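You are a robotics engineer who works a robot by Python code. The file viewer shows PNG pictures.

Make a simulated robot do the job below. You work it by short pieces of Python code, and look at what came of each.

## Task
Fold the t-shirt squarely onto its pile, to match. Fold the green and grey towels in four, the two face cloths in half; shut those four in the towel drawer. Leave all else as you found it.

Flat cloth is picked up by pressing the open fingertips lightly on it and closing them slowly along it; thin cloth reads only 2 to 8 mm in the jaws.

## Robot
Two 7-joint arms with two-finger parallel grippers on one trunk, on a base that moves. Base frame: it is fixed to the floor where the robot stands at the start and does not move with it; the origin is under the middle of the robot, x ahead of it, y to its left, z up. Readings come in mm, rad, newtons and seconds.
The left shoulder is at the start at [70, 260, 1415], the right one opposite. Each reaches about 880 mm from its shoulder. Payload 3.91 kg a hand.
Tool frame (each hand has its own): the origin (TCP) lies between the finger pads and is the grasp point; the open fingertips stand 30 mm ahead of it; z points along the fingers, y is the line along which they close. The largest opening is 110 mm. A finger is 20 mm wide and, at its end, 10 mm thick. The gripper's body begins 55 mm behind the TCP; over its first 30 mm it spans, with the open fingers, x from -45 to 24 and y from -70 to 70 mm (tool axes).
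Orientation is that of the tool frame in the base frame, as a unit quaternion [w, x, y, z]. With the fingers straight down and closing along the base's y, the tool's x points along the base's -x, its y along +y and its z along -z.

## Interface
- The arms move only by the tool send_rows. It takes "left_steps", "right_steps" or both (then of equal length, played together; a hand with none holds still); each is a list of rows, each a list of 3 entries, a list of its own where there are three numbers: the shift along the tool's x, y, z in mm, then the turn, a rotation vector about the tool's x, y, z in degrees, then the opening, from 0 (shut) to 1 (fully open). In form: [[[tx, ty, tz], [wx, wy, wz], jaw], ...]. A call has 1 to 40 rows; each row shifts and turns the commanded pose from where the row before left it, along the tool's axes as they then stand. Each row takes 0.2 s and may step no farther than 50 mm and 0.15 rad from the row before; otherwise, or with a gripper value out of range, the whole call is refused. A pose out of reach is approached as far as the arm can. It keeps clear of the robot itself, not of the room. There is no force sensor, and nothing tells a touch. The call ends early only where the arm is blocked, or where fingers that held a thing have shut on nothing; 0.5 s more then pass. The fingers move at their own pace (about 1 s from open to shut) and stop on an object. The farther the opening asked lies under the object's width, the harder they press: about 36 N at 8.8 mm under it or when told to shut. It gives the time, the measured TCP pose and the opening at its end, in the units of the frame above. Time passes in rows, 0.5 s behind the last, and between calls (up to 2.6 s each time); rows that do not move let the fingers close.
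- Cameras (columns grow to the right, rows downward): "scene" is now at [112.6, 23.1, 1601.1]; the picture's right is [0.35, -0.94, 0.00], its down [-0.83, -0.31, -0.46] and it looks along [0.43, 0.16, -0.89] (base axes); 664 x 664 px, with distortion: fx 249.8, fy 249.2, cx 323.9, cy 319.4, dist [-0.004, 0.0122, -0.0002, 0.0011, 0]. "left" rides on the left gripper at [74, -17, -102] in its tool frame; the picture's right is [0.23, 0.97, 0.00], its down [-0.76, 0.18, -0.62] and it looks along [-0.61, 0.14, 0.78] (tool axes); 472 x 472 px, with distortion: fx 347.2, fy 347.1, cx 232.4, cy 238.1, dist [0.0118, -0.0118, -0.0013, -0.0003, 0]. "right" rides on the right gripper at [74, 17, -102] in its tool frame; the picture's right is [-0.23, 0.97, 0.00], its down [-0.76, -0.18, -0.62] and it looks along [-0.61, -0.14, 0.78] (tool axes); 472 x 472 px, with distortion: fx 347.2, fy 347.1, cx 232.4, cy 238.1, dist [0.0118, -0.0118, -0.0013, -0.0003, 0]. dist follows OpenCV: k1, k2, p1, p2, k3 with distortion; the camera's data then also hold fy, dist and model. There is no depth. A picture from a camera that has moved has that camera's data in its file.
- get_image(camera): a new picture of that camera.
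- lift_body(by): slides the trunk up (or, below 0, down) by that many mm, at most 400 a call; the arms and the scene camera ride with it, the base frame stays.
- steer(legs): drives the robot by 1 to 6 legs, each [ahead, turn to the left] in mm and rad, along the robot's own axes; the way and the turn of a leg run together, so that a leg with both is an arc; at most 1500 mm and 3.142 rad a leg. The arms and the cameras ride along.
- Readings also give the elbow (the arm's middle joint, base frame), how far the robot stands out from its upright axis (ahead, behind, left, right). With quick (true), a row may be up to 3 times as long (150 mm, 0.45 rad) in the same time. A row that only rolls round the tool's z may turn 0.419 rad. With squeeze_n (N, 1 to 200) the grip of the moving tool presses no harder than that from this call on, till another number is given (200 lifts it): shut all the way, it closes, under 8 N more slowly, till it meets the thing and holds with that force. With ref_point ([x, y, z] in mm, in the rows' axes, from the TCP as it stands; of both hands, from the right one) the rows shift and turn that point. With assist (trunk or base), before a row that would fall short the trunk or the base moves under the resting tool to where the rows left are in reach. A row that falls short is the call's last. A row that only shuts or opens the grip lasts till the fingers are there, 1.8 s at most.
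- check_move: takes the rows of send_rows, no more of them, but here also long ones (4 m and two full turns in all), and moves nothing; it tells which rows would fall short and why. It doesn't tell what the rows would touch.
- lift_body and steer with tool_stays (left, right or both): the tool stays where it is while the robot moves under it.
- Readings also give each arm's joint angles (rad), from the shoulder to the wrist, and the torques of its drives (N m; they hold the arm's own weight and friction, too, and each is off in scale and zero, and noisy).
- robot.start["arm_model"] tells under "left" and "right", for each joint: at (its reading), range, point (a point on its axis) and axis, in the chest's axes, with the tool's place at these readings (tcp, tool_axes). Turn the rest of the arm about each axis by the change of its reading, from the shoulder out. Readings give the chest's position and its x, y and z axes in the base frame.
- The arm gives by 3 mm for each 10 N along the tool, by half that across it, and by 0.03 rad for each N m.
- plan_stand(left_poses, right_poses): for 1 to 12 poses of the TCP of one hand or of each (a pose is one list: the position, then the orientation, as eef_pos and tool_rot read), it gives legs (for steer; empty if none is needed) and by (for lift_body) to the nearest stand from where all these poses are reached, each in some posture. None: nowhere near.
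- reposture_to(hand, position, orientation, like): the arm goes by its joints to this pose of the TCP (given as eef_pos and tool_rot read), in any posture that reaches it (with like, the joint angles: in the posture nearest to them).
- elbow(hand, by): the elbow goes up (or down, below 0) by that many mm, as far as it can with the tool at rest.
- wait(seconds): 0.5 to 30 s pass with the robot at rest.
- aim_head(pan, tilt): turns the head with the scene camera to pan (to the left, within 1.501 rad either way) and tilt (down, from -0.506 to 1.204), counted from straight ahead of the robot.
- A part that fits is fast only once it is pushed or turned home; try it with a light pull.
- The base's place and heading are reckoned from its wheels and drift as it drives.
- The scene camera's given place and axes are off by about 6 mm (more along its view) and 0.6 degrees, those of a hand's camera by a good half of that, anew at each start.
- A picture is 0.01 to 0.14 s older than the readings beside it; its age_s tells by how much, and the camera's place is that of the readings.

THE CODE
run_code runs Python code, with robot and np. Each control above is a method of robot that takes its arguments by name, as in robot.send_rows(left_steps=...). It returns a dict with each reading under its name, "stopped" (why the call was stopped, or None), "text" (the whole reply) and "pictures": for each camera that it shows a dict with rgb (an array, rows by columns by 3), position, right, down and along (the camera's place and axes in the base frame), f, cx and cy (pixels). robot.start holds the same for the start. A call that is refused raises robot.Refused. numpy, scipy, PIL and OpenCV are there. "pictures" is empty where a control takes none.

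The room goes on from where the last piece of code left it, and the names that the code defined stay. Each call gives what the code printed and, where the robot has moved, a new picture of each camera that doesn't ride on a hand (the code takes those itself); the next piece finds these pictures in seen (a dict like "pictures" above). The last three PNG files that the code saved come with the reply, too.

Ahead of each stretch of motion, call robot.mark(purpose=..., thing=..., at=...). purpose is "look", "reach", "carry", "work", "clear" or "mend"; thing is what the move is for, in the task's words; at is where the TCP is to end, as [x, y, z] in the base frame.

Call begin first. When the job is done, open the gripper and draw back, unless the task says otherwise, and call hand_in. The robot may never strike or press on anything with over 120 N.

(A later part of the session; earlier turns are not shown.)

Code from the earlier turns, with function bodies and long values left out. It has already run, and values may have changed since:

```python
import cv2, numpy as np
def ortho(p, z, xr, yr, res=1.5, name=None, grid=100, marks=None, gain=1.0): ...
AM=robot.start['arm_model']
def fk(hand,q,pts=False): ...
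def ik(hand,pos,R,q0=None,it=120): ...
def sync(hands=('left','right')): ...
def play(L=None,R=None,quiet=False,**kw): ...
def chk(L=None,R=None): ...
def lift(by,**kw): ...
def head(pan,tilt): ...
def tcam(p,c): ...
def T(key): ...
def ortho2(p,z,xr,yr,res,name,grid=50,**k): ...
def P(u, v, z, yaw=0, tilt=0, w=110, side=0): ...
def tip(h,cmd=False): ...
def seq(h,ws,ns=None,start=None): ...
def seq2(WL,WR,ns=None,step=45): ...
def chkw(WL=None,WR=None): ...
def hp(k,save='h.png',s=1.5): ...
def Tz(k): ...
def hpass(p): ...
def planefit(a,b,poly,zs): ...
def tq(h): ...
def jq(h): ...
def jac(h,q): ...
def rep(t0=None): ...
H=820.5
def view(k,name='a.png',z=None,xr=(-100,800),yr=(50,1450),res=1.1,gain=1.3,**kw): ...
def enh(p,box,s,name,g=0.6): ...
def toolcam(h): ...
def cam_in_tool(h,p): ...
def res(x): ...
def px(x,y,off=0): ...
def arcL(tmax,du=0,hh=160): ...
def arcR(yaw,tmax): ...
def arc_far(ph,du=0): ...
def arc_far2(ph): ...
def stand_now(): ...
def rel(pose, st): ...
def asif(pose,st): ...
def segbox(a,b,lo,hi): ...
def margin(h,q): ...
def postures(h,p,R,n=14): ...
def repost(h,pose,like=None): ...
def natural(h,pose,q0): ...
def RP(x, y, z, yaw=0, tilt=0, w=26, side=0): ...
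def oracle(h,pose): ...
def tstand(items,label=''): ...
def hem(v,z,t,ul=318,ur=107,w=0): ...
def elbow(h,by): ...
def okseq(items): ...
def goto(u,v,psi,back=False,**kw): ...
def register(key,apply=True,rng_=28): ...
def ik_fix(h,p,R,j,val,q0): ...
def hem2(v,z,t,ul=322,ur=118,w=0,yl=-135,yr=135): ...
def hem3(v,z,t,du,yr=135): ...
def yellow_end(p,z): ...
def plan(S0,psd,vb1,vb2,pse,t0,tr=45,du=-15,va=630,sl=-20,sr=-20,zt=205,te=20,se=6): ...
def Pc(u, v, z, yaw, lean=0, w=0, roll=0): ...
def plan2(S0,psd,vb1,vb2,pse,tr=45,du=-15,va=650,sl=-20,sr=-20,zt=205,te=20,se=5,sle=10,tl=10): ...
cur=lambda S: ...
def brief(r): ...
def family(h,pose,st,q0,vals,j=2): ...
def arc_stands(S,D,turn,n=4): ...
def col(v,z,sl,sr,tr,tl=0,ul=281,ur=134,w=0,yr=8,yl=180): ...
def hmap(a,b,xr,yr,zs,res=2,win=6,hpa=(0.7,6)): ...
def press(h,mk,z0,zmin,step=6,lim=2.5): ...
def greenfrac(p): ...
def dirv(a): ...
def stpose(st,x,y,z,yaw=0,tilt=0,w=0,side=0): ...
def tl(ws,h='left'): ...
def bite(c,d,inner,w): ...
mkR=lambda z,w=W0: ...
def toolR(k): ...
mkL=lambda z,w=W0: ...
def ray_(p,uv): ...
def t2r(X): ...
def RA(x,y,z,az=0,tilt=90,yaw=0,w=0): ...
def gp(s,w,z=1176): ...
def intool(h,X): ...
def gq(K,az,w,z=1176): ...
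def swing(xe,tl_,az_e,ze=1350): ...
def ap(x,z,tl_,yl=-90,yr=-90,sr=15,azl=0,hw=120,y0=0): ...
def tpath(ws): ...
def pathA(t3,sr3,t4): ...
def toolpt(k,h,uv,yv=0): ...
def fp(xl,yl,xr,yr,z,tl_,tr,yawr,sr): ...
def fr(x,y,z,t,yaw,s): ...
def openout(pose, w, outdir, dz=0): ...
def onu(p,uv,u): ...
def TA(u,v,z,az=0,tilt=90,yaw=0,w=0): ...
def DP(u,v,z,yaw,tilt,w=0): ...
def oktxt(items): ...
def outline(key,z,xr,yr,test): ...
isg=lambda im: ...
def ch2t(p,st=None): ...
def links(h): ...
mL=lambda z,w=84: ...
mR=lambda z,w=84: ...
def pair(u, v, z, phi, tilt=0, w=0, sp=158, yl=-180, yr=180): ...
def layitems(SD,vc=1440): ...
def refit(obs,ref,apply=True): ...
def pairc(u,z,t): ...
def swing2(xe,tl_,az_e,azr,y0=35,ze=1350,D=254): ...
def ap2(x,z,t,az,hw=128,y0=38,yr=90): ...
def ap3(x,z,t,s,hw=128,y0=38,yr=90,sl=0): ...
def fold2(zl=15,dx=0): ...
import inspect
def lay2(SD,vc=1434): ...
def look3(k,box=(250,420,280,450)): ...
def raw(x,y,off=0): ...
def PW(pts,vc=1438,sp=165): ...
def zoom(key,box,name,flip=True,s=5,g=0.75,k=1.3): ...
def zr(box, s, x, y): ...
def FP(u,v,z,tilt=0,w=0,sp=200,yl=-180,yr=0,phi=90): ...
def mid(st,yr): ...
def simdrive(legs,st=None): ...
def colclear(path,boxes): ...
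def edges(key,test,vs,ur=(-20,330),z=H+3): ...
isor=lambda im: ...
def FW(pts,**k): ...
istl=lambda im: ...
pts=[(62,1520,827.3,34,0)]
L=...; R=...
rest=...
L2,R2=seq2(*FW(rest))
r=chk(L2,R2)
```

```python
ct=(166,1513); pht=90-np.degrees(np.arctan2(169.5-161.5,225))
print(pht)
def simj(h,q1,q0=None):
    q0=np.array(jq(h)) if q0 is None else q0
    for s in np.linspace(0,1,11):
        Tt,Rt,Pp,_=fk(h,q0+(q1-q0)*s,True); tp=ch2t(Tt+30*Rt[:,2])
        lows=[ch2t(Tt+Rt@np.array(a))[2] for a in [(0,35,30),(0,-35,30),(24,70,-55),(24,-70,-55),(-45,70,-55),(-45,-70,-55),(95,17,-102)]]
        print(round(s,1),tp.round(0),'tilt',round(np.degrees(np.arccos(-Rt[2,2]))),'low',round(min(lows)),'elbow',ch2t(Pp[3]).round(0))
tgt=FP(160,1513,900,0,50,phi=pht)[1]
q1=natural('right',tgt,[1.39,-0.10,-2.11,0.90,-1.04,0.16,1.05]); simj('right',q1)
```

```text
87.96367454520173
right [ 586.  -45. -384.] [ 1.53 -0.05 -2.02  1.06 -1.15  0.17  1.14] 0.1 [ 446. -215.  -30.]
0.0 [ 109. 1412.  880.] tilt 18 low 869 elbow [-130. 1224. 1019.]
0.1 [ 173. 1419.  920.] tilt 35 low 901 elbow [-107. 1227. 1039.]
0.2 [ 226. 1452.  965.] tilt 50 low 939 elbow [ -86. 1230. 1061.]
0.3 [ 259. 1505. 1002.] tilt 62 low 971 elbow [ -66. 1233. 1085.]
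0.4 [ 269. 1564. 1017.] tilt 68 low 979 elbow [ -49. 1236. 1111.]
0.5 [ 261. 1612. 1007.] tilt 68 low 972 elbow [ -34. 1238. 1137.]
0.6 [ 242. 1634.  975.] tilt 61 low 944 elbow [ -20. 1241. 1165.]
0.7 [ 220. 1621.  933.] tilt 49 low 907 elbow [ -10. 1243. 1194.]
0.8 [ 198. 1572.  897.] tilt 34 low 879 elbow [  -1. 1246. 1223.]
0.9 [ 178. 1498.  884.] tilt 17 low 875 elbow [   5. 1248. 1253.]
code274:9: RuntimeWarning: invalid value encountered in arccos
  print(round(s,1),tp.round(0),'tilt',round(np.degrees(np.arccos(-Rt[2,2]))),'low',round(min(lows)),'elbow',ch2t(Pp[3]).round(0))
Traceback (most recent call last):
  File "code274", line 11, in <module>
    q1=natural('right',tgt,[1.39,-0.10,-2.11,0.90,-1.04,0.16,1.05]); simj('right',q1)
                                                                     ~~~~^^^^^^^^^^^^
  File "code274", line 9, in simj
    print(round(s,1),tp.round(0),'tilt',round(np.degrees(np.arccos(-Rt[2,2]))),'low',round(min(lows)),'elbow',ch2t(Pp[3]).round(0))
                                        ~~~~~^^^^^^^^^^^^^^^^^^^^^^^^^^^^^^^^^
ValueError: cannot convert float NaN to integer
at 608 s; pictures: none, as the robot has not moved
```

```python
print(np.array(AM['right']['range']).round(2).tolist())
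st=stand_now()
for tg in [FP(160,1513,880,0,50,phi=pht)[1],FP(200,1513,860,0,50,phi=pht)[1]]:
    print('from now');family('right',tg,st,jq('right'),[1.3,1.0,0.6,0.2,-0.2,-0.6,-0.9,-1.2,-1.4,-1.6,-1.8,-2.0],j=4)
    print('from high');family('right',tg,st,q1,[0.3,0,-0.3,-0.6,-0.9,-1.2,-1.4,-1.6],j=5)
```

```text
[[-1.15, 2.97], [-0.4, 2.57], [-2.57, 2.57], [0.03, 2.51], [-1.47, 1.47], [-2.01, 2.01], [-3.0, 3.0]]
from now
   [ 0.79 -0.23 -0.75  0.94  1.3  -1.97 -2.17] 0.0 elbow z 1075
   [ 0.73 -0.2  -0.67  1.07  1.   -1.93 -1.91] 0.0 elbow z 1057
   [ 0.67 -0.2  -0.54  1.18  0.6  -1.9  -1.61] 0.0 elbow z 1041
   [ 0.63 -0.22 -0.4   1.23  0.2  -1.89 -1.33] 0.0 elbow z 1034
   [ 0.62 -0.26 -0.24  1.23 -0.2  -1.89 -1.05] 0.0 elbow z 1034
   [ 0.64 -0.29 -0.08  1.18 -0.6  -1.9  -0.77] 0.0 elbow z 1041
   [ 0.67 -0.32  0.04  1.1  -0.9  -1.92 -0.54] 0.0 elbow z 1052
   [ 0.73 -0.34  0.16  0.99 -1.2  -1.95 -0.3 ] 0.0 elbow z 1068
   [ 0.79 -0.34  0.22  0.88 -1.4  -1.98 -0.12] 0.0 elbow z 1083
   [ 0.86 -0.32  0.24  0.72 -1.6  -1.96  0.1 ] 0.0 elbow z 1102
   [ 0.94 -0.27  0.1   0.58 -1.8  -1.81  0.38] 4.6 elbow z 1124
   [ 0.97 -0.3   0.27  0.47 -2.   -1.99  0.53] 12.3 elbow z 1134
from high
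   [ 1.57 -0.1  -2.26  1.09 -0.94  0.3   1.27] 0.0 elbow z 1295
   [ 1.4  -0.04 -1.81  0.95 -1.28  0.    0.99] 0.0 elbow z 1244
   [ 1.28 -0.03 -1.47  0.86 -1.45 -0.3   0.83] 2.7 elbow z 1207
   [ 1.25 -0.23 -1.09  0.25 -1.45 -0.6   0.37] 21.8 elbow z 1214
   [ 1.19 -0.2  -0.8   0.29 -1.45 -0.9   0.3 ] 21.6 elbow z 1199
   [ 1.11 -0.19 -0.51  0.38 -1.45 -1.2   0.23] 20.6 elbow z 1174
   [ 1.04 -0.2  -0.31  0.46 -1.45 -1.4   0.18] 19.0 elbow z 1153
   [ 0.96 -0.22 -0.12  0.56 -1.45 -1.6   0.12] 16.0 elbow z 1128
from now
   [ 0.85 -0.38 -0.35  0.69  1.3  -1.59 -2.37] 16.4 elbow z 1107
   [ 0.86 -0.37 -0.32  0.67  1.   -1.59 -2.1 ] 0.0 elbow z 1108
   [ 0.77 -0.29 -0.39  0.86  0.6  -1.7  -1.71] 0.0 elbow z 1077
   [ 0.74 -0.26 -0.32  0.94  0.2  -1.72 -1.37] 0.0 elbow z 1066
   [ 0.74 -0.25 -0.22  0.94 -0.2  -1.72 -1.05] 0.0 elbow z 1066
   [ 0.79 -0.24 -0.14  0.86 -0.6  -1.7  -0.72] 0.0 elbow z 1077
   [ 0.86 -0.22 -0.12  0.73 -0.9  -1.64 -0.43] 0.0 elbow z 1097
   [ 1.04 -0.18 -0.38  0.45 -1.2  -1.32 -0.05] 0.0 elbow z 1151
   [ 1.18 -0.14 -0.96  0.44 -1.4  -0.74  0.36] 10.8 elbow z 1187
   [ 0.99 -0.14 -0.39  0.65 -1.6  -1.32  0.36] 31.9 elbow z 1133
   [ 0.91 -0.24  0.07  0.67 -1.8  -1.76  0.36] 44.8 elbow z 1113
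   [ 0.93 -0.29  0.29  0.59 -2.   -1.99  0.47] 50.9 elbow z 1119
from high
   [ 1.38 -0.23 -2.07  0.48 -1.18  0.3   0.81] 0.0 elbow z 1230
   [ 1.31 -0.28 -1.7   0.21 -1.3   0.    0.5 ] 2.0 elbow z 1217
   [ 1.28 -0.28 -1.37  0.11 -1.31 -0.3   0.31] 2.6 elbow z 1219
   [ 1.27 -0.27 -1.04  0.05 -1.25 -0.6   0.13] 0.4 elbow z 1222
   [ 1.18 -0.19 -0.77  0.24 -1.27 -0.9   0.11] 0.0 elbow z 1196
   [ 1.08 -0.17 -0.49  0.38 -1.23 -1.2   0.01] 0.0 elbow z 1165
   [ 1.   -0.18 -0.3   0.5  -1.17 -1.4  -0.11] 0.0 elbow z 1139
   [ 0.89 -0.21 -0.14  0.68 -0.98 -1.6  -0.35] 0.0 elbow z 1105
at 608 s; pictures: none, as the robot has not moved
```

```python
L,R=seq2(*FW([(164,1513,878,0,84)],phi=pht),ns=[5]); r=chk(L,R)
if 'short' not in r['text']:
    play(L,R)
def simj(h,q1,q0=None):
    q0=np.array(jq(h)) if q0 is None else q0
    for s in np.linspace(0,1,11):
        Tt,Rt,Pp,_=fk(h,q0+(q1-q0)*s,True); tp=ch2t(Tt+30*Rt[:,2])
        lows=[ch2t(Tt+Rt@np.array(a))[2] for a in [(0,52,30),(0,-52,30),(24,70,-55),(24,-70,-55),(-45,70,-55),(-45,-70,-55),(95,17,-102)]]
        print(round(s,1),tp.round(0),'tilt',round(np.degrees(np.arccos(np.clip(-Rt[2,2],-1,1)))),'low',round(min(lows)),'elbow',ch2t(Pp[3]).round(0))
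tgt=FP(166,1513,878,0,84,phi=pht)[1]
q1=natural('right',tgt,[1.39,-0.10,-2.0,0.90,-1.15,0.1,1.05]); simj('right',q1)
```

```text
every row is in reach
t=609.8 stopped=None
 left: pos [828.8, 407.0, 908.0] err [0.6, 0.3, 0.0] w 84.2 elbow [735.0, 604.0, 1262.0] q [1.461, 0.216, -1.916, 1.203, -1.189, 0.028, 1.025]
 right: pos [775.4, 214.0, 907.5] err [0.9, -0.1, -0.5] w 83.9 elbow [500.0, 176.0, 1060.0] q [0.745, -0.206, -0.667, 1.037, 1.049, -1.929, -1.965]
 base [221.1, 422.7, -0.285] chest z 1313.2 out [650.0, 280.0, 390.0, 330.0]
 ** left joints allow a turn about the tool's z of : [4.363, -2.094]
 ** right joints allow a turn about the tool's z of : [1.047, -1.92]
right [ 592.  -45. -405.] [ 1.45 -0.07 -1.97  0.95 -1.18  0.13  1.05] 0.1 [ 442. -207.  -55.]
0.0 [ 160. 1407.  878.] tilt 0 low 878 elbow [ -99. 1306. 1061.]
0.1 [ 227. 1400.  915.] tilt 20 low 901 elbow [ -83. 1303. 1078.]
0.2 [ 288. 1420.  962.] tilt 37 low 934 elbow [ -68. 1300. 1095.]
0.3 [ 330. 1466. 1005.] tilt 51 low 967 elbow [ -55. 1296. 1114.]
0.4 [ 348. 1525. 1030.] tilt 60 low 986 elbow [ -43. 1292. 1133.]
0.5 [ 341. 1581. 1027.] tilt 63 low 982 elbow [ -32. 1288. 1152.]
0.6 [ 316. 1614.  999.] tilt 58 low 955 elbow [ -22. 1283. 1172.]
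0.7 [ 280. 1613.  954.] tilt 48 low 916 elbow [ -13. 1277. 1193.]
0.8 [ 241. 1573.  909.] tilt 34 low 881 elbow [  -6. 1271. 1214.]
0.9 [ 201. 1502.  880.] tilt 17 low 866 elbow [  -0. 1265. 1236.]
1.0 [ 162. 1413.  878.] tilt 0 low 878 elbow [   5. 1258. 1258.]
at 610 s; pictures: scene
```

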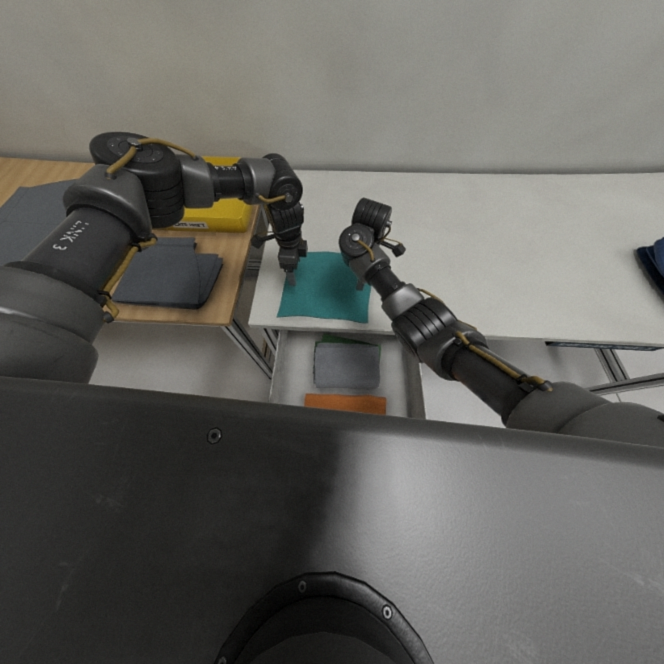

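```python
st=stand_now(); tA=FP(172,1513,876,0,84,phi=pht)[1]
p_,R_,_=rel(tA,st); q=np.array(jq('right'))
for v in (0.6,0.2,-0.2,-0.6,-0.9,-1.1,-1.25):
    q,e,el=ik_fix('right',p_,R_,4,v,q)
qA=q.copy(); print(qA.round(2),e); simj('right',qA); print(); simj('right',q1,qA)
```

```text
[ 0.8  -0.29  0.09  0.85 -1.25 -1.85 -0.2 ] 2.498477789023796e-13
0.0 [ 160. 1407.  878.] tilt 0 low 878 elbow [ -99. 1306. 1061.]
0.1 [ 165. 1403.  880.] tilt 3 low 878 elbow [ -96. 1307. 1063.]
0.2 [ 169. 1400.  881.] tilt 6 low 877 elbow [ -94. 1308. 1066.]
0.3 [ 173. 1397.  881.] tilt 7 low 876 elbow [ -92. 1309. 1069.]
0.4 [ 176. 1396.  881.] tilt 8 low 876 elbow [ -90. 1310. 1071.]
0.5 [ 177. 1396.  880.] tilt 9 low 875 elbow [ -88. 1311. 1074.]
0.6 [ 178. 1398.  879.] tilt 8 low 874 elbow [ -87. 1312. 1076.]
0.7 [ 177. 1400.  878.] tilt 7 low 874 elbow [ -85. 1313. 1078.]
0.8 [ 176. 1404.  877.] tilt 6 low 874 elbow [ -84. 1313. 1080.]
0.9 [ 173. 1408.  877.] tilt 3 low 875 elbow [ -82. 1314. 1082.]
1.0 [ 168. 1413.  876.] tilt 0 low 876 elbow [ -81. 1315. 1084.]

0.0 [ 168. 1413.  876.] tilt 0 low 876 elbow [ -81. 1315. 1084.]
0.1 [ 202. 1449.  908.] tilt 9 low 900 elbow [ -67. 1312. 1102.]
0.2 [ 223. 1486.  935.] tilt 16 low 921 elbow [ -54. 1309. 1120.]
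0.3 [ 231. 1520.  952.] tilt 22 low 935 elbow [ -43. 1306. 1138.]
0.4 [ 229. 1546.  959.] tilt 25 low 940 elbow [ -33. 1303. 1156.]
0.5 [ 221. 1562.  956.] tilt 25 low 936 elbow [ -25. 1298. 1173.]
0.6 [ 209. 1564.  943.] tilt 24 low 925 elbow [ -17. 1293. 1190.]
0.7 [ 195. 1549.  924.] tilt 20 low 909 elbow [ -11. 1286. 1206.]
0.8 [ 183. 1519.  904.] tilt 15 low 893 elbow [  -5. 1278. 1223.]
0.9 [ 172. 1472.  887.] tilt 8 low 882 elbow [   0. 1269. 1240.]
1.0 [ 162. 1413.  878.] tilt 0 low 878 elbow [   5. 1258. 1258.]
at 610 s; pictures: none, as the robot has not moved
```

```python
robot.mark(purpose='mend',thing='right arm posture, to carry the teal face cloth',at=list(tgt[0]))
try:
    repost('right',tgt,like=q1)
except robot.Refused as e: print('refused',e)
```

```text
t=615.1 stopped=None
 left: pos [828.6, 407.1, 908.4] err [0.4, 0.4, 0.4] w 84.2 elbow [735.0, 605.0, 1261.0] q [1.463, 0.216, -1.915, 1.204, -1.189, 0.028, 1.026]
 right: pos [776.5, 214.0, 907.3] err [0.0, 0.0, 0.0] w 83.9 elbow [589.0, 99.0, 1263.0] q [1.473, -0.049, -2.009, 0.99, -1.152, 0.148, 1.079]
 base [221.2, 422.7, -0.285] chest z 1312.4 out [650.0, 280.0, 390.0, 320.0]
at 615 s; pictures: scene
```

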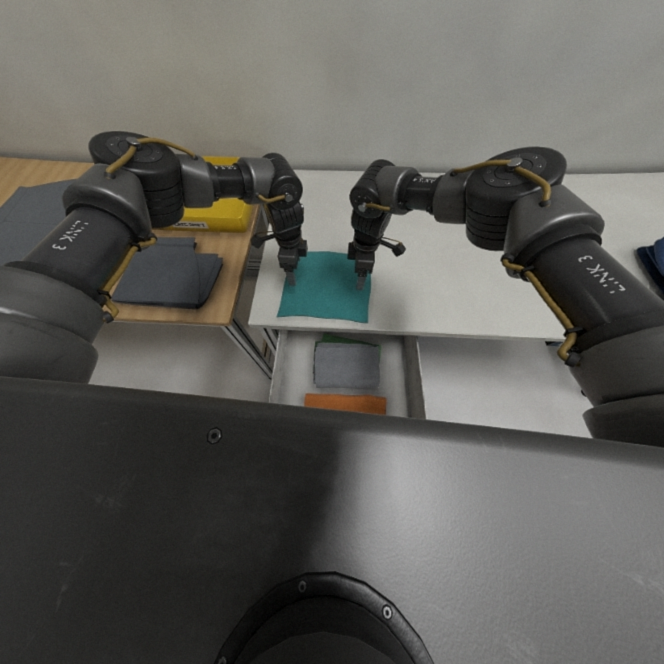

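```python
ct=(163.5,1513)
robot.mark(purpose='reach',thing='teal face cloth',at=list(FP(*ct,H+1.6,0,84,phi=pht)[0][0]))
WL,WR=FW([(*ct,H+10,0,84),(*ct,H+1.6,0,84)],phi=pht)
WL2,WR2=FW([(*ct,H+40,0,0)],phi=pht); WL3,WR3=FW([(158,1512,H+115,0,0),(-110,1455,H+115,-5,0),(-255,1438,780,-22,0),(-283,1438,712,-31,0),(-182,1438,632,-23,0)])
r=chk(*seq2(WL+WL2+WL3,WR+WR2+WR3))
if 'short' not in r['text']:
    L,R=seq2(WL,WR,ns=[2,2]); play(L,R); rep(); look3(150,(200,370,240,410))
```

```text
every row is in reach
t=616.4 stopped=None
 left: pos [828.3, 406.7, 854.2] err [0.6, -0.2, 2.1] w 83.9 elbow [726.0, 591.0, 1224.0] q [1.365, 0.175, -1.95, 1.072, -1.11, 0.01, 0.955]
 right: pos [773.6, 214.0, 854.2] err [-0.4, -0.2, 2.1] w 83.9 elbow [584.0, 116.0, 1224.0] q [1.37, -0.093, -2.056, 0.85, -1.086, 0.143, 1.023]
 base [221.2, 422.7, -0.285] chest z 1312.5 out [650.0, 280.0, 380.0, 320.0]
 ** left joints allow a turn about the tool's z of : [4.363, -2.269]
 ** right joints allow a turn about the tool's z of : [4.712, -4.363]
left cmd [ 167.1 1612.9  822.1] err [ 0.7 -0.   2.1] w 83.9 tq [25.01  0.14  4.75 -0.41 -0.05 -0.11  0.08]
right cmd [ 159.9 1413.1  822.1] err [-0.3 -0.3  2.1] w 83.9 tq [29.79 -1.6   5.21 -0.82 -0.1   0.02 -0.05]
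at 616 s; pictures: scene, a.png, b.png
```

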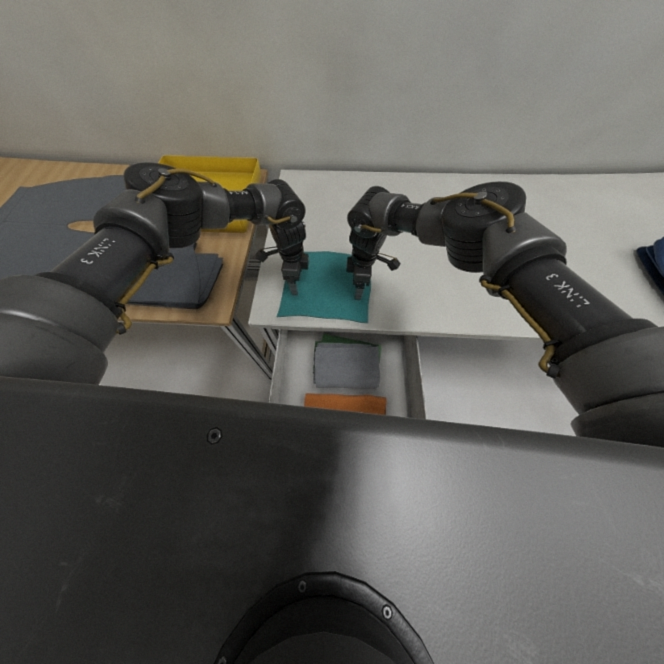

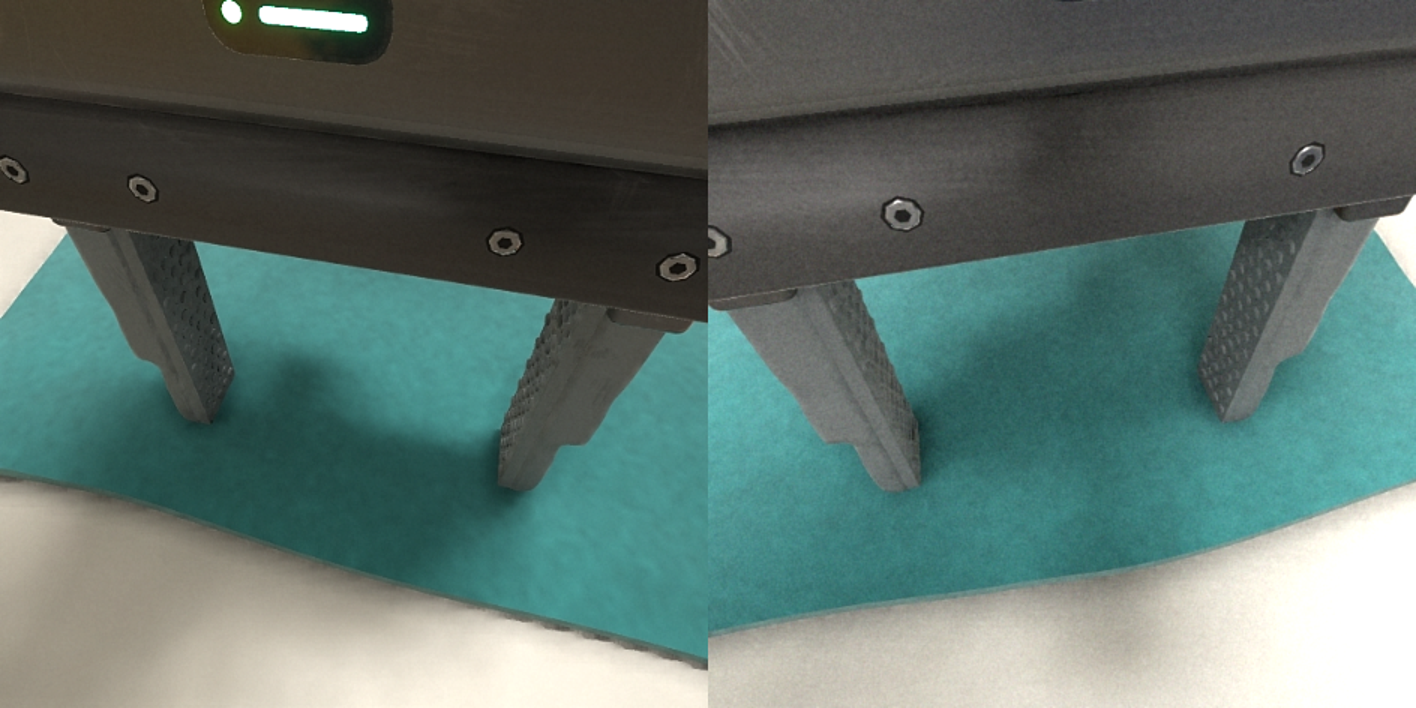

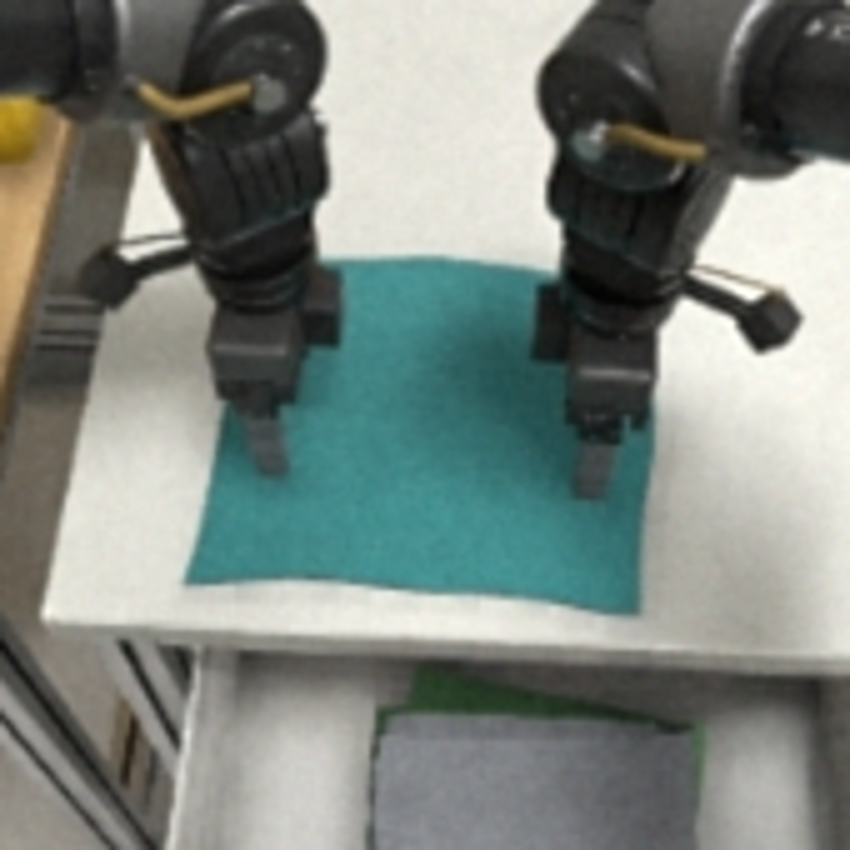

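```python
robot.mark(purpose='work',thing='teal face cloth: pinch the middle line',at=list(FP(*ct,H+1.6,0,0,phi=pht)[0][0]))
L,R=seq2(*FW([(*ct,H+1.6,0,6),(*ct,H+1.6,0,0)],phi=pht),ns=[12,2]); play(L,R,quiet=True); rep()
look3(151,(200,370,240,410))
edges('l151',istl,[1620,1643]); edges('r151',istl,[1385,1415]); edges('s151',istl,[1515])
```

```text
left cmd [ 167.1 1612.9  822.1] err [ 0.8 -0.5  2.1] w 7.2 tq [24.88  0.43  4.5  -1.06 -0.23 -0.29  0.07]
right cmd [ 159.9 1413.1  822.1] err [-0.5  0.7  2.3] w 6.5 tq [29.43 -0.64  4.54 -0.96 -0.4  -0.21 -0.01]
l151 1620 u 73.0 263.0 mid 168.0
l151 1643 u 75.0 261.0 mid 168.0
r151 1385 u 129.5 248.5 mid 189.0
r151 1415 u 71.5 250.5 mid 161.0
s151 1515 u 73.0 268.5 mid 170.75
at 623 s; pictures: scene, a.png, b.png
```

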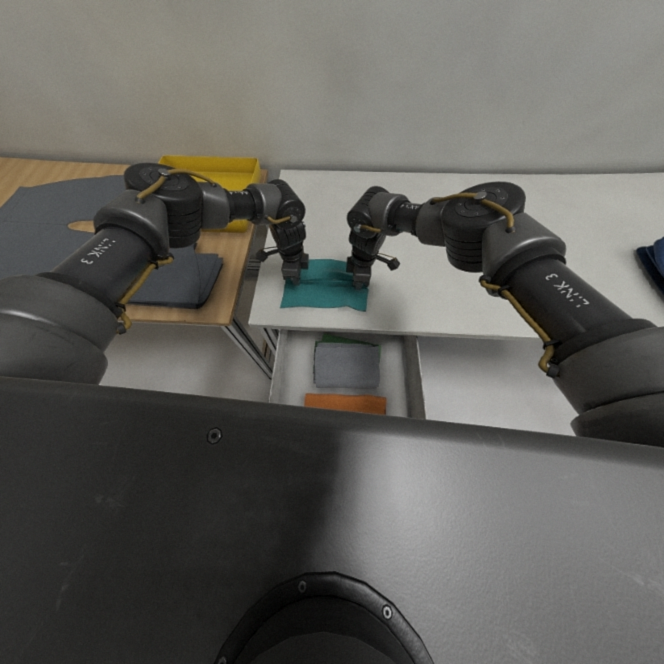

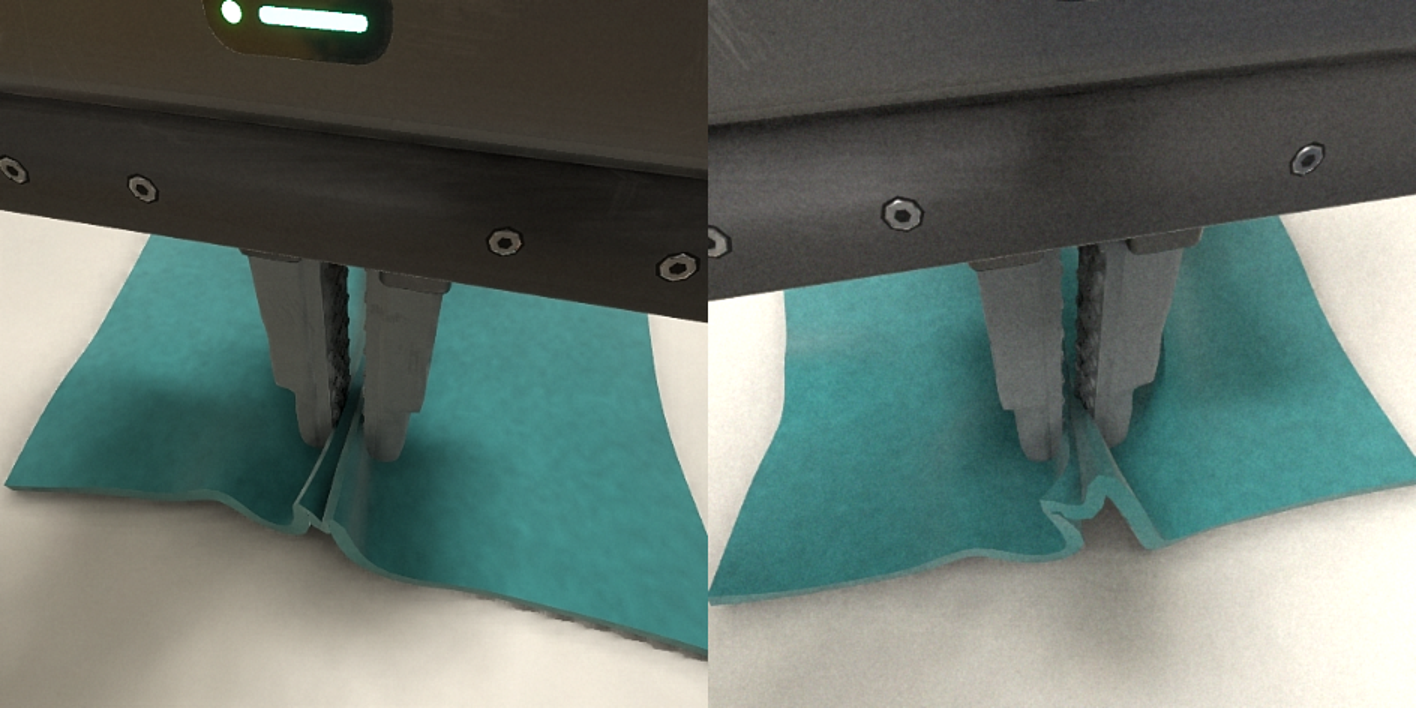

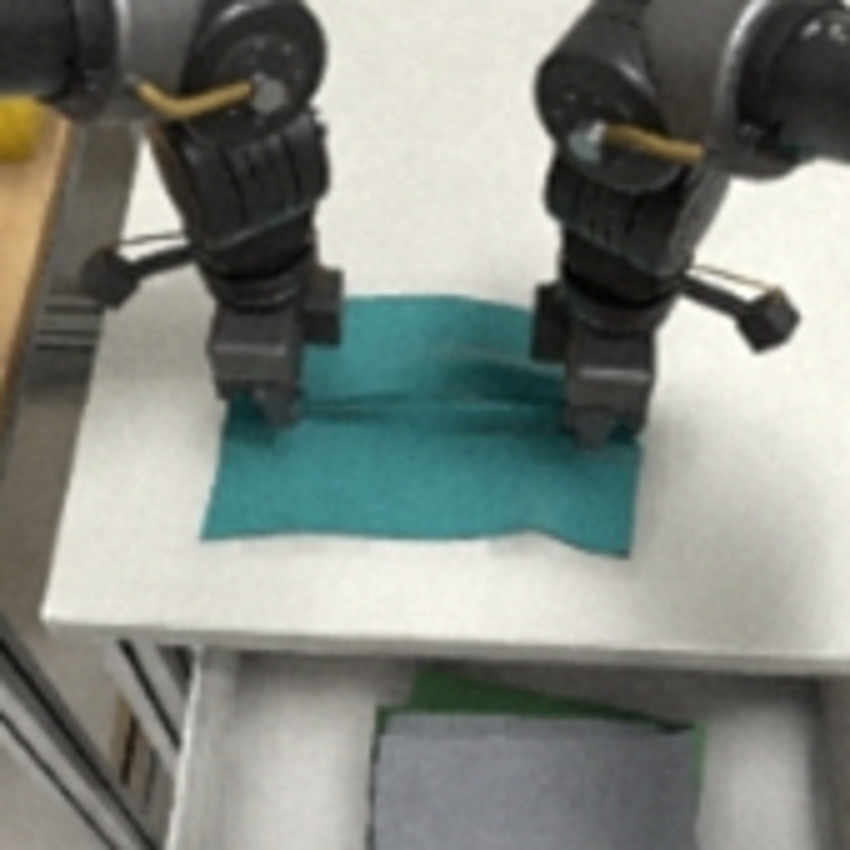

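```python
robot.mark(purpose='carry',thing='teal face cloth into the towel drawer',at=list(FP(-177,1438,631,-23)[0][0]))
WL,WR=FW([(*ct,H+40,0,0),(160,1512,H+115,0,0)],phi=pht)
WL2,WR2=FW([(95,1498,H+135,0,0),(-110,1452,H+115,-5,0),(-225,1438,830,-16,0),(-255,1438,770,-23,0),(-270,1438,738,-28,0)])
L,R=seq2(WL+WL2,WR+WR2,ns=[3,3,2,6,5,3,2]); r=chk(L,R)
if 'short' not in r['text']:
    play(L,R); rep(); look3(152,(280,450,250,420))
```

```text
every row is in reach
t=628.3 stopped=None
 left: pos [398.9, 433.5, 764.1] err [-0.0, 0.5, -0.4] w 7.2 elbow [658.0, 568.0, 1094.0] q [0.997, 0.059, -2.14, 1.785, -1.002, -0.211, 1.726]
 right: pos [351.9, 239.7, 764.6] err [-0.2, 1.1, 0.1] w 6.5 elbow [493.0, 2.0, 1104.0] q [1.019, 0.262, -2.168, 1.892, -1.021, -0.246, 1.543]
 base [221.2, 422.7, -0.285] chest z 1314.0 out [460.0, 280.0, 330.0, 400.0]
 ** left joints allow a turn about the tool's z of : [4.887, -1.396]
 ** right joints allow a turn about the tool's z of : [1.571, -4.538]
left cmd [-270. 1538.  738.] err [ 0.1  0.5 -0.5] w 7.2 tq [15.68 -2.33  4.34  3.54  0.09  0.37 -0.03]
right cmd [-270. 1338.  738.] err [-0.3  1.1  0. ] w 6.5 tq [19.25 -0.79  5.05  5.04 -0.49  0.57  0.03]
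at 629 s; pictures: scene, a.png, b.png
```

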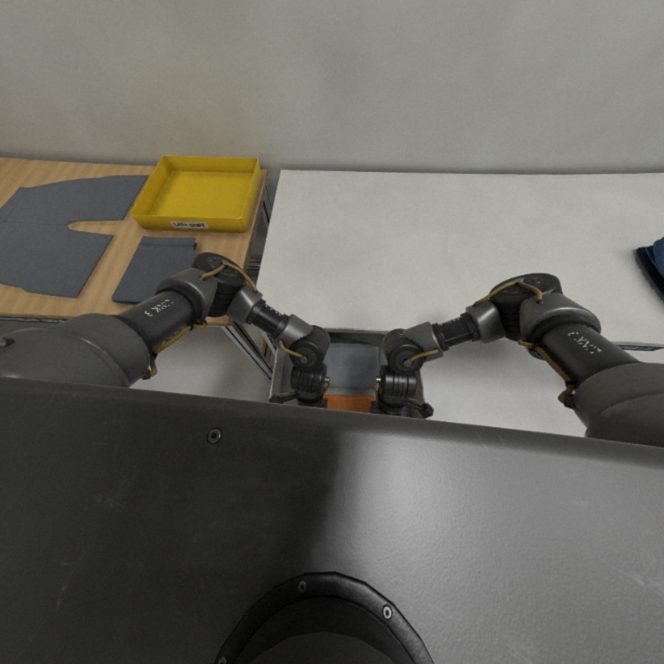

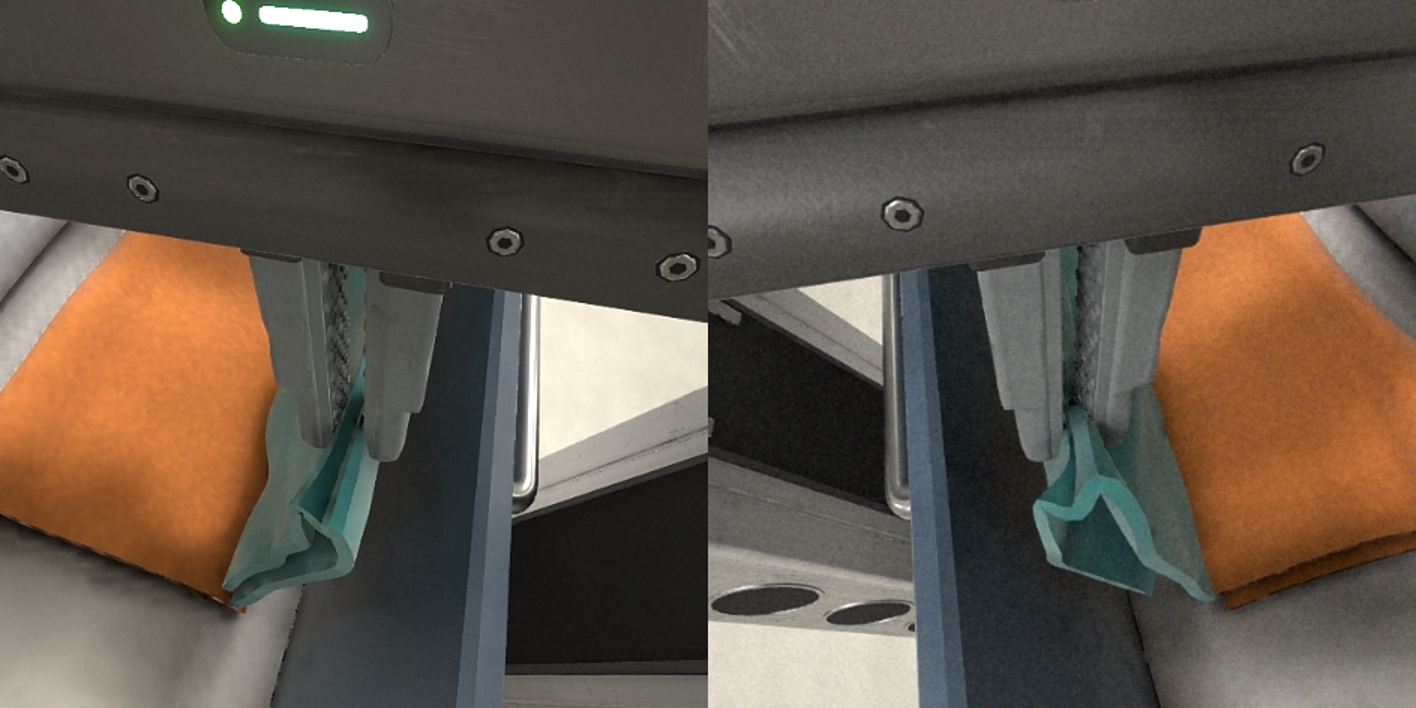

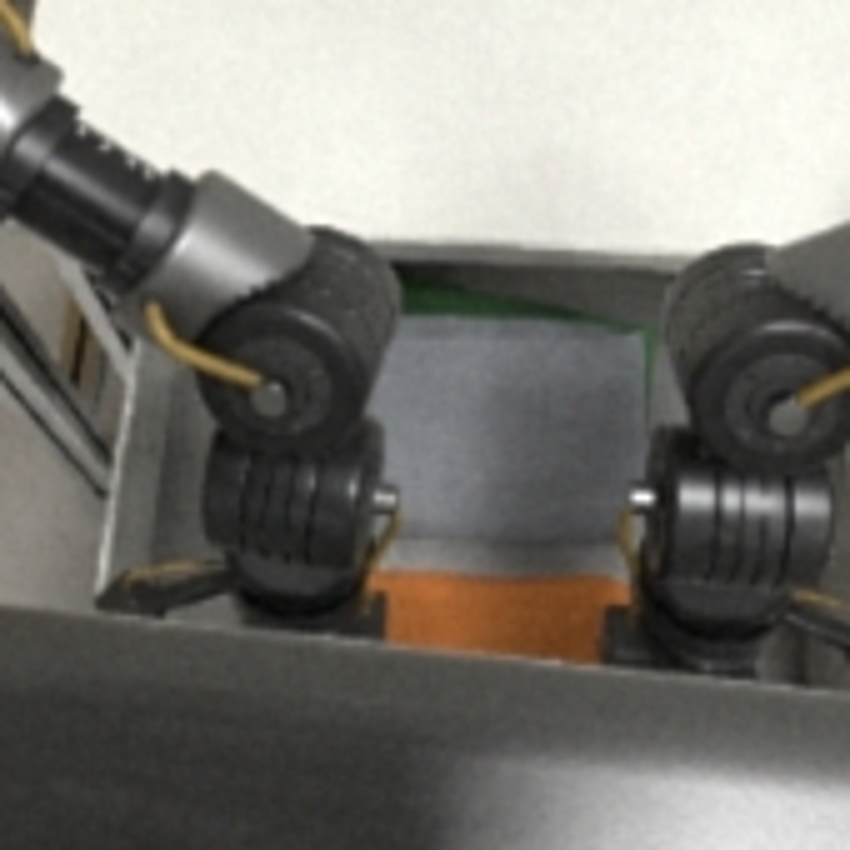

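```python
pts=[(-274,1438,711,-31,0),(-243,1438,703,-29,0),(-211,1438,684,-26,0)]
L,R=seq2(*FW(pts),ns=[2,1,1]); r=chk(L,R)
if 'short' not in r['text']:
    play(L,R,quiet=True); rep(); look3(153,(280,450,250,420))
```

```text
every row is in reach
left cmd [-211. 1538.  684.] err [ 0.2  0.1 -0.3] w 7.2 tq [16.82 -2.1   4.36  2.93 -0.2   0.18  0.06]
right cmd [-211. 1338.  684.] err [-0.8  0.8  0.9] w 6.5 tq [20.06  0.06  5.12  3.79 -0.61  0.29 -0.01]
at 631 s; pictures: scene, a.png, b.png
```

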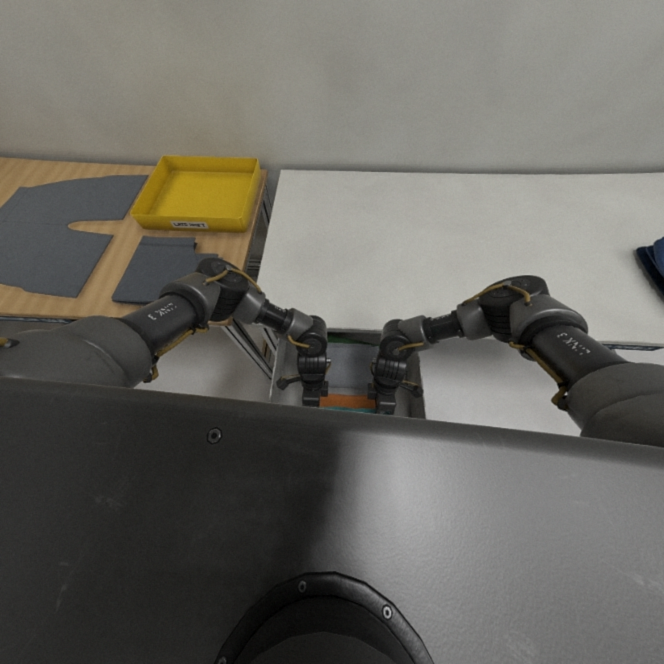

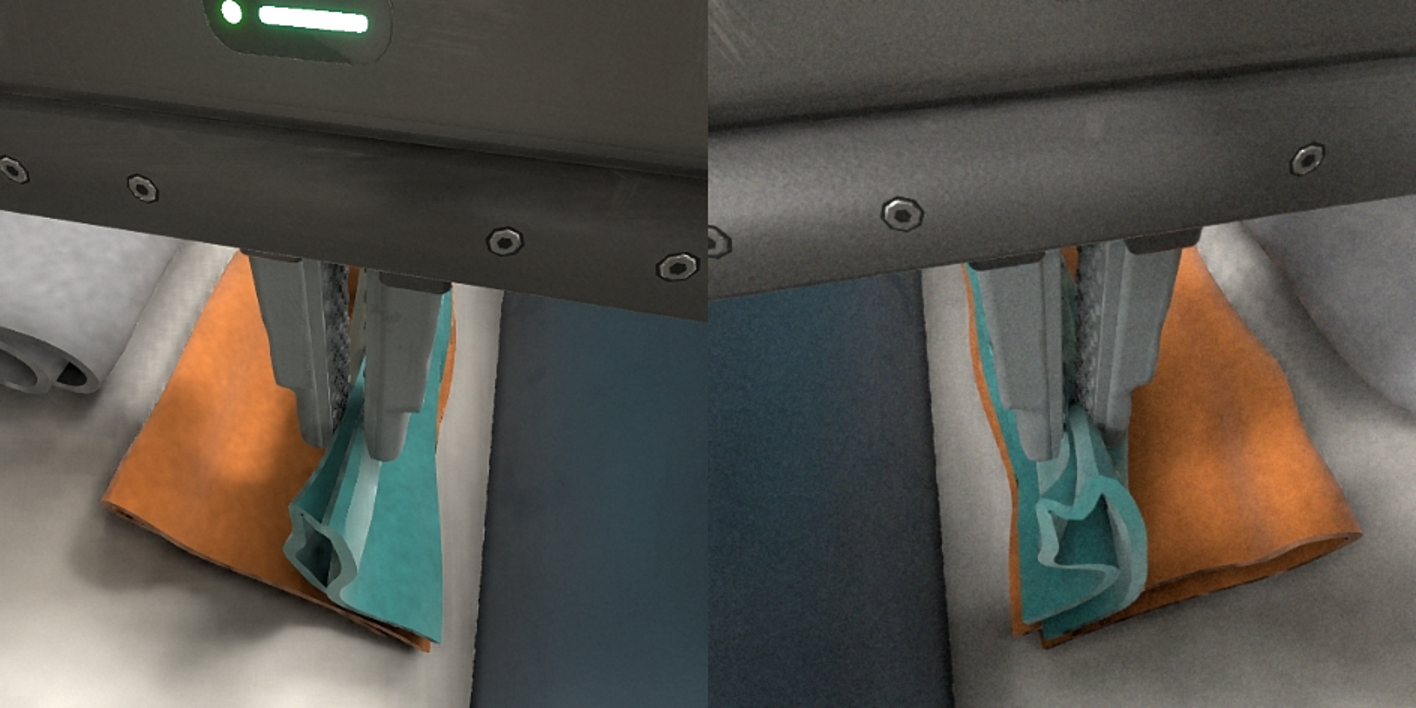

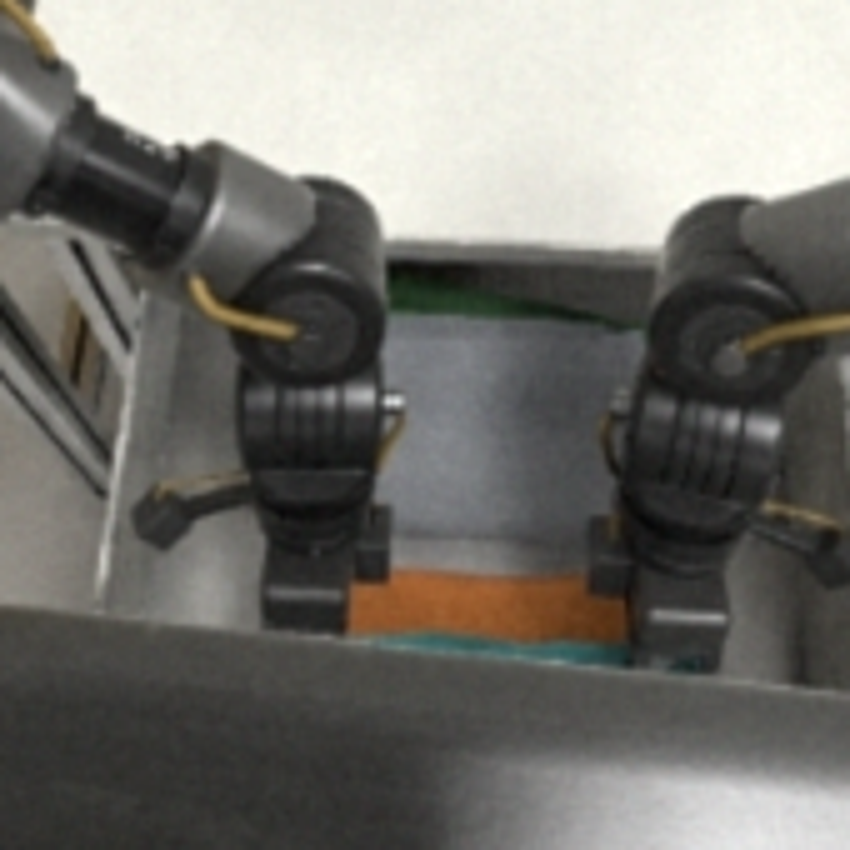

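```python
L,R=seq2(*FW([(-193,1438,659,-24,0),(-180,1438,633,-23,0)]),ns=[2,2]); r=chk(L,R)
if 'short' not in r['text']:
    play(L,R,quiet=True); rep(); look3(154,(280,450,250,420))
    robot.mark(purpose='clear',thing='teal face cloth',at=list(FP(-185,1438,790,0,44)[0][0]))
    pts=[(-177,1438,633,-21,14),(-169,1438,635,-16,32),(-165,1438,651,-12,42),(-172,1438,710,-7,44),(-185,1438,790,-3,44)]
    L,R=seq2(*FW(pts),ns=[3,3,2,2,2]); r=chk(L,R)
    if 'short' not in r['text']:
        play(L,R,quiet=True); rep(); look3(155,(280,450,250,420))
```

```text
every row is in reach
left cmd [-180. 1538.  633.] err [ 1.2 -0.2  0.1] w 7.2 tq [16.92 -2.17  3.3   2.09 -0.41 -0.14  0.06]
right cmd [-180. 1338.  633.] err [-1.   0.8  1.1] w 6.5 tq [20.94  0.23  4.27  2.79 -0.7  -0.13  0.01]
every row is in reach
left cmd [-185. 1538.  790.] err [ 1.1  0.5 -0.1] w 42.5 tq [16.95 -3.03  5.09  3.13  0.09 -0.04  0.  ]
right cmd [-185. 1338.  790.] err [0.2 0.1 0.7] w 44.6 tq [19.6  -0.92  5.85  4.19 -0.15  0.04 -0.04]
at 635 s; pictures: scene, a.png, b.png
```

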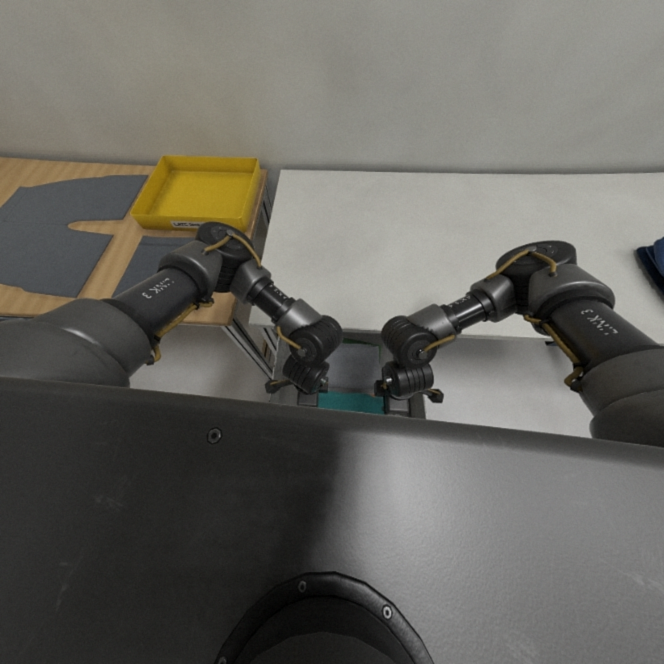

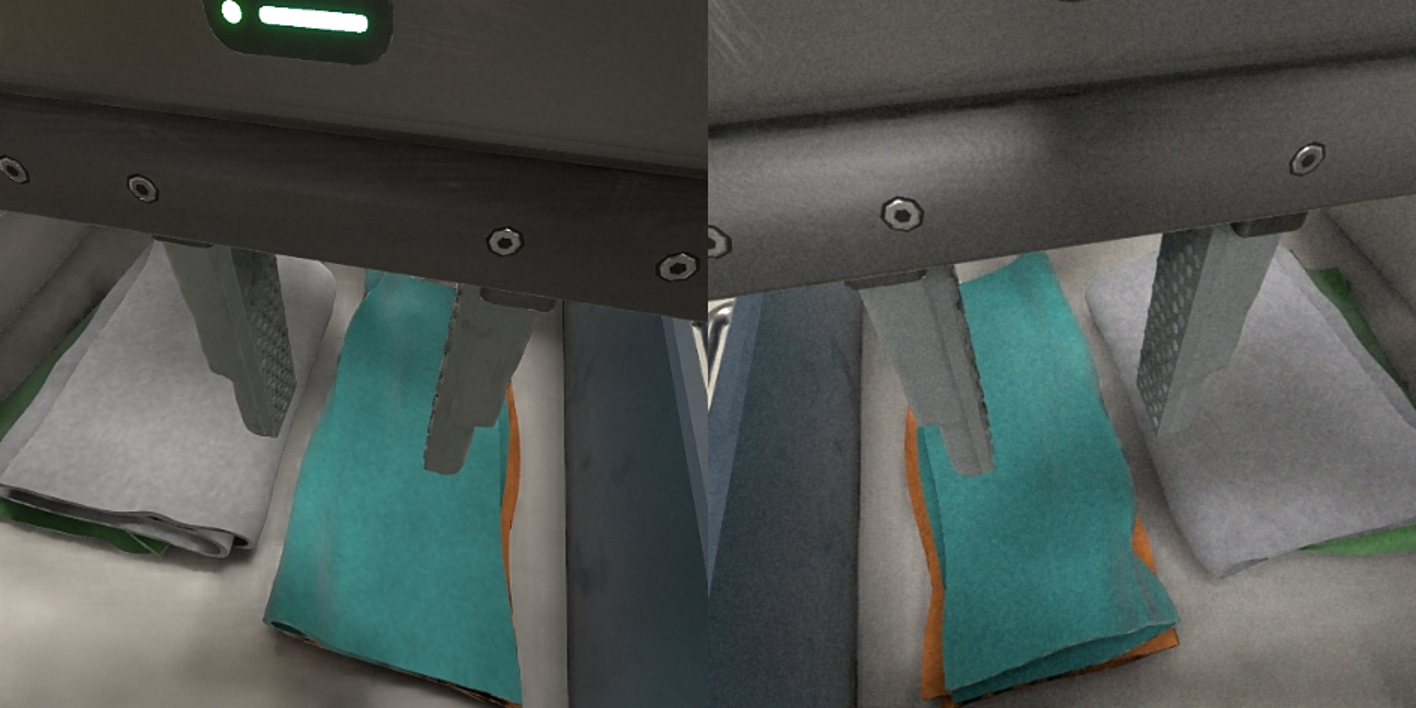

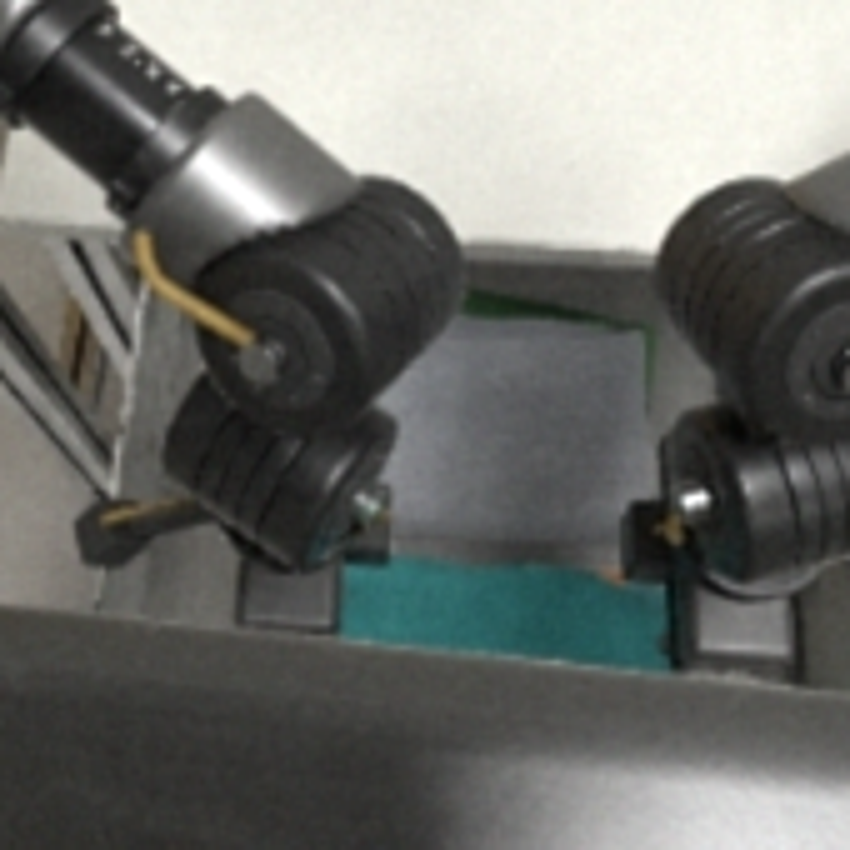

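```python
ortho(T('l155'),624,(-330,120),(1240,1640),res=0.55,name='a.png',grid=50,gain=1.3)
ortho(T('r155'),624,(-330,120),(1240,1640),res=0.55,name='b.png',grid=50,gain=1.3)
def LP(u,v,z,t,w=0): return FP(u,v,z,t,w,sp=0)[0]
def RPp(u,v,z,t,w=0): return FP(u,v,z,t,w,sp=0)[1]
for t1 in (-8,-20,0):
    WL=[LP(-290,1505,792,t1,15),LP(-350,1470,772,t1),LP(-350,1470,728,t1),LP(-250,1470,728,5),LP(-150,1470,728,25),LP(-50,1470,728,50),LP(0,1470,728,60),LP(28,1470,728,60)]
    WR=[RPp(-150,1290,860,0,60),RPp(-110,1230,920,0,84)]+[RPp(-100,1200,940,0,84)]*6
    L,R=seq2(WL,WR); print(t1,len(L)); chk(L,R)
```

```text
-8 20
left hand would fall short: row 6, 14, 15, 16, 17, 18 (row 6: the arm would meet the robot's body; short by 21.0 mm and 0.0 rad; another posture of the arm reaches the last pose; with assist the robot looks for a place from which the rows are in reach)
-20 21
left hand would fall short: row 14, 15, 16, 17, 18, 19, 20 (row 14: the arm would meet the robot's body; short by 28.0 mm and 0.105 rad; another posture of the arm reaches the last pose; with assist the robot looks for a place from which the rows are in reach)
0 20
left hand would fall short: row 4, 5, 6 (row 4: the arm would meet the robot's body; short by 24.0 mm and 0.0 rad; another posture of the arm reaches the last pose; with assist the robot looks for a place from which the rows are in reach)
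at 635 s; pictures: scene, a.png, b.png
```

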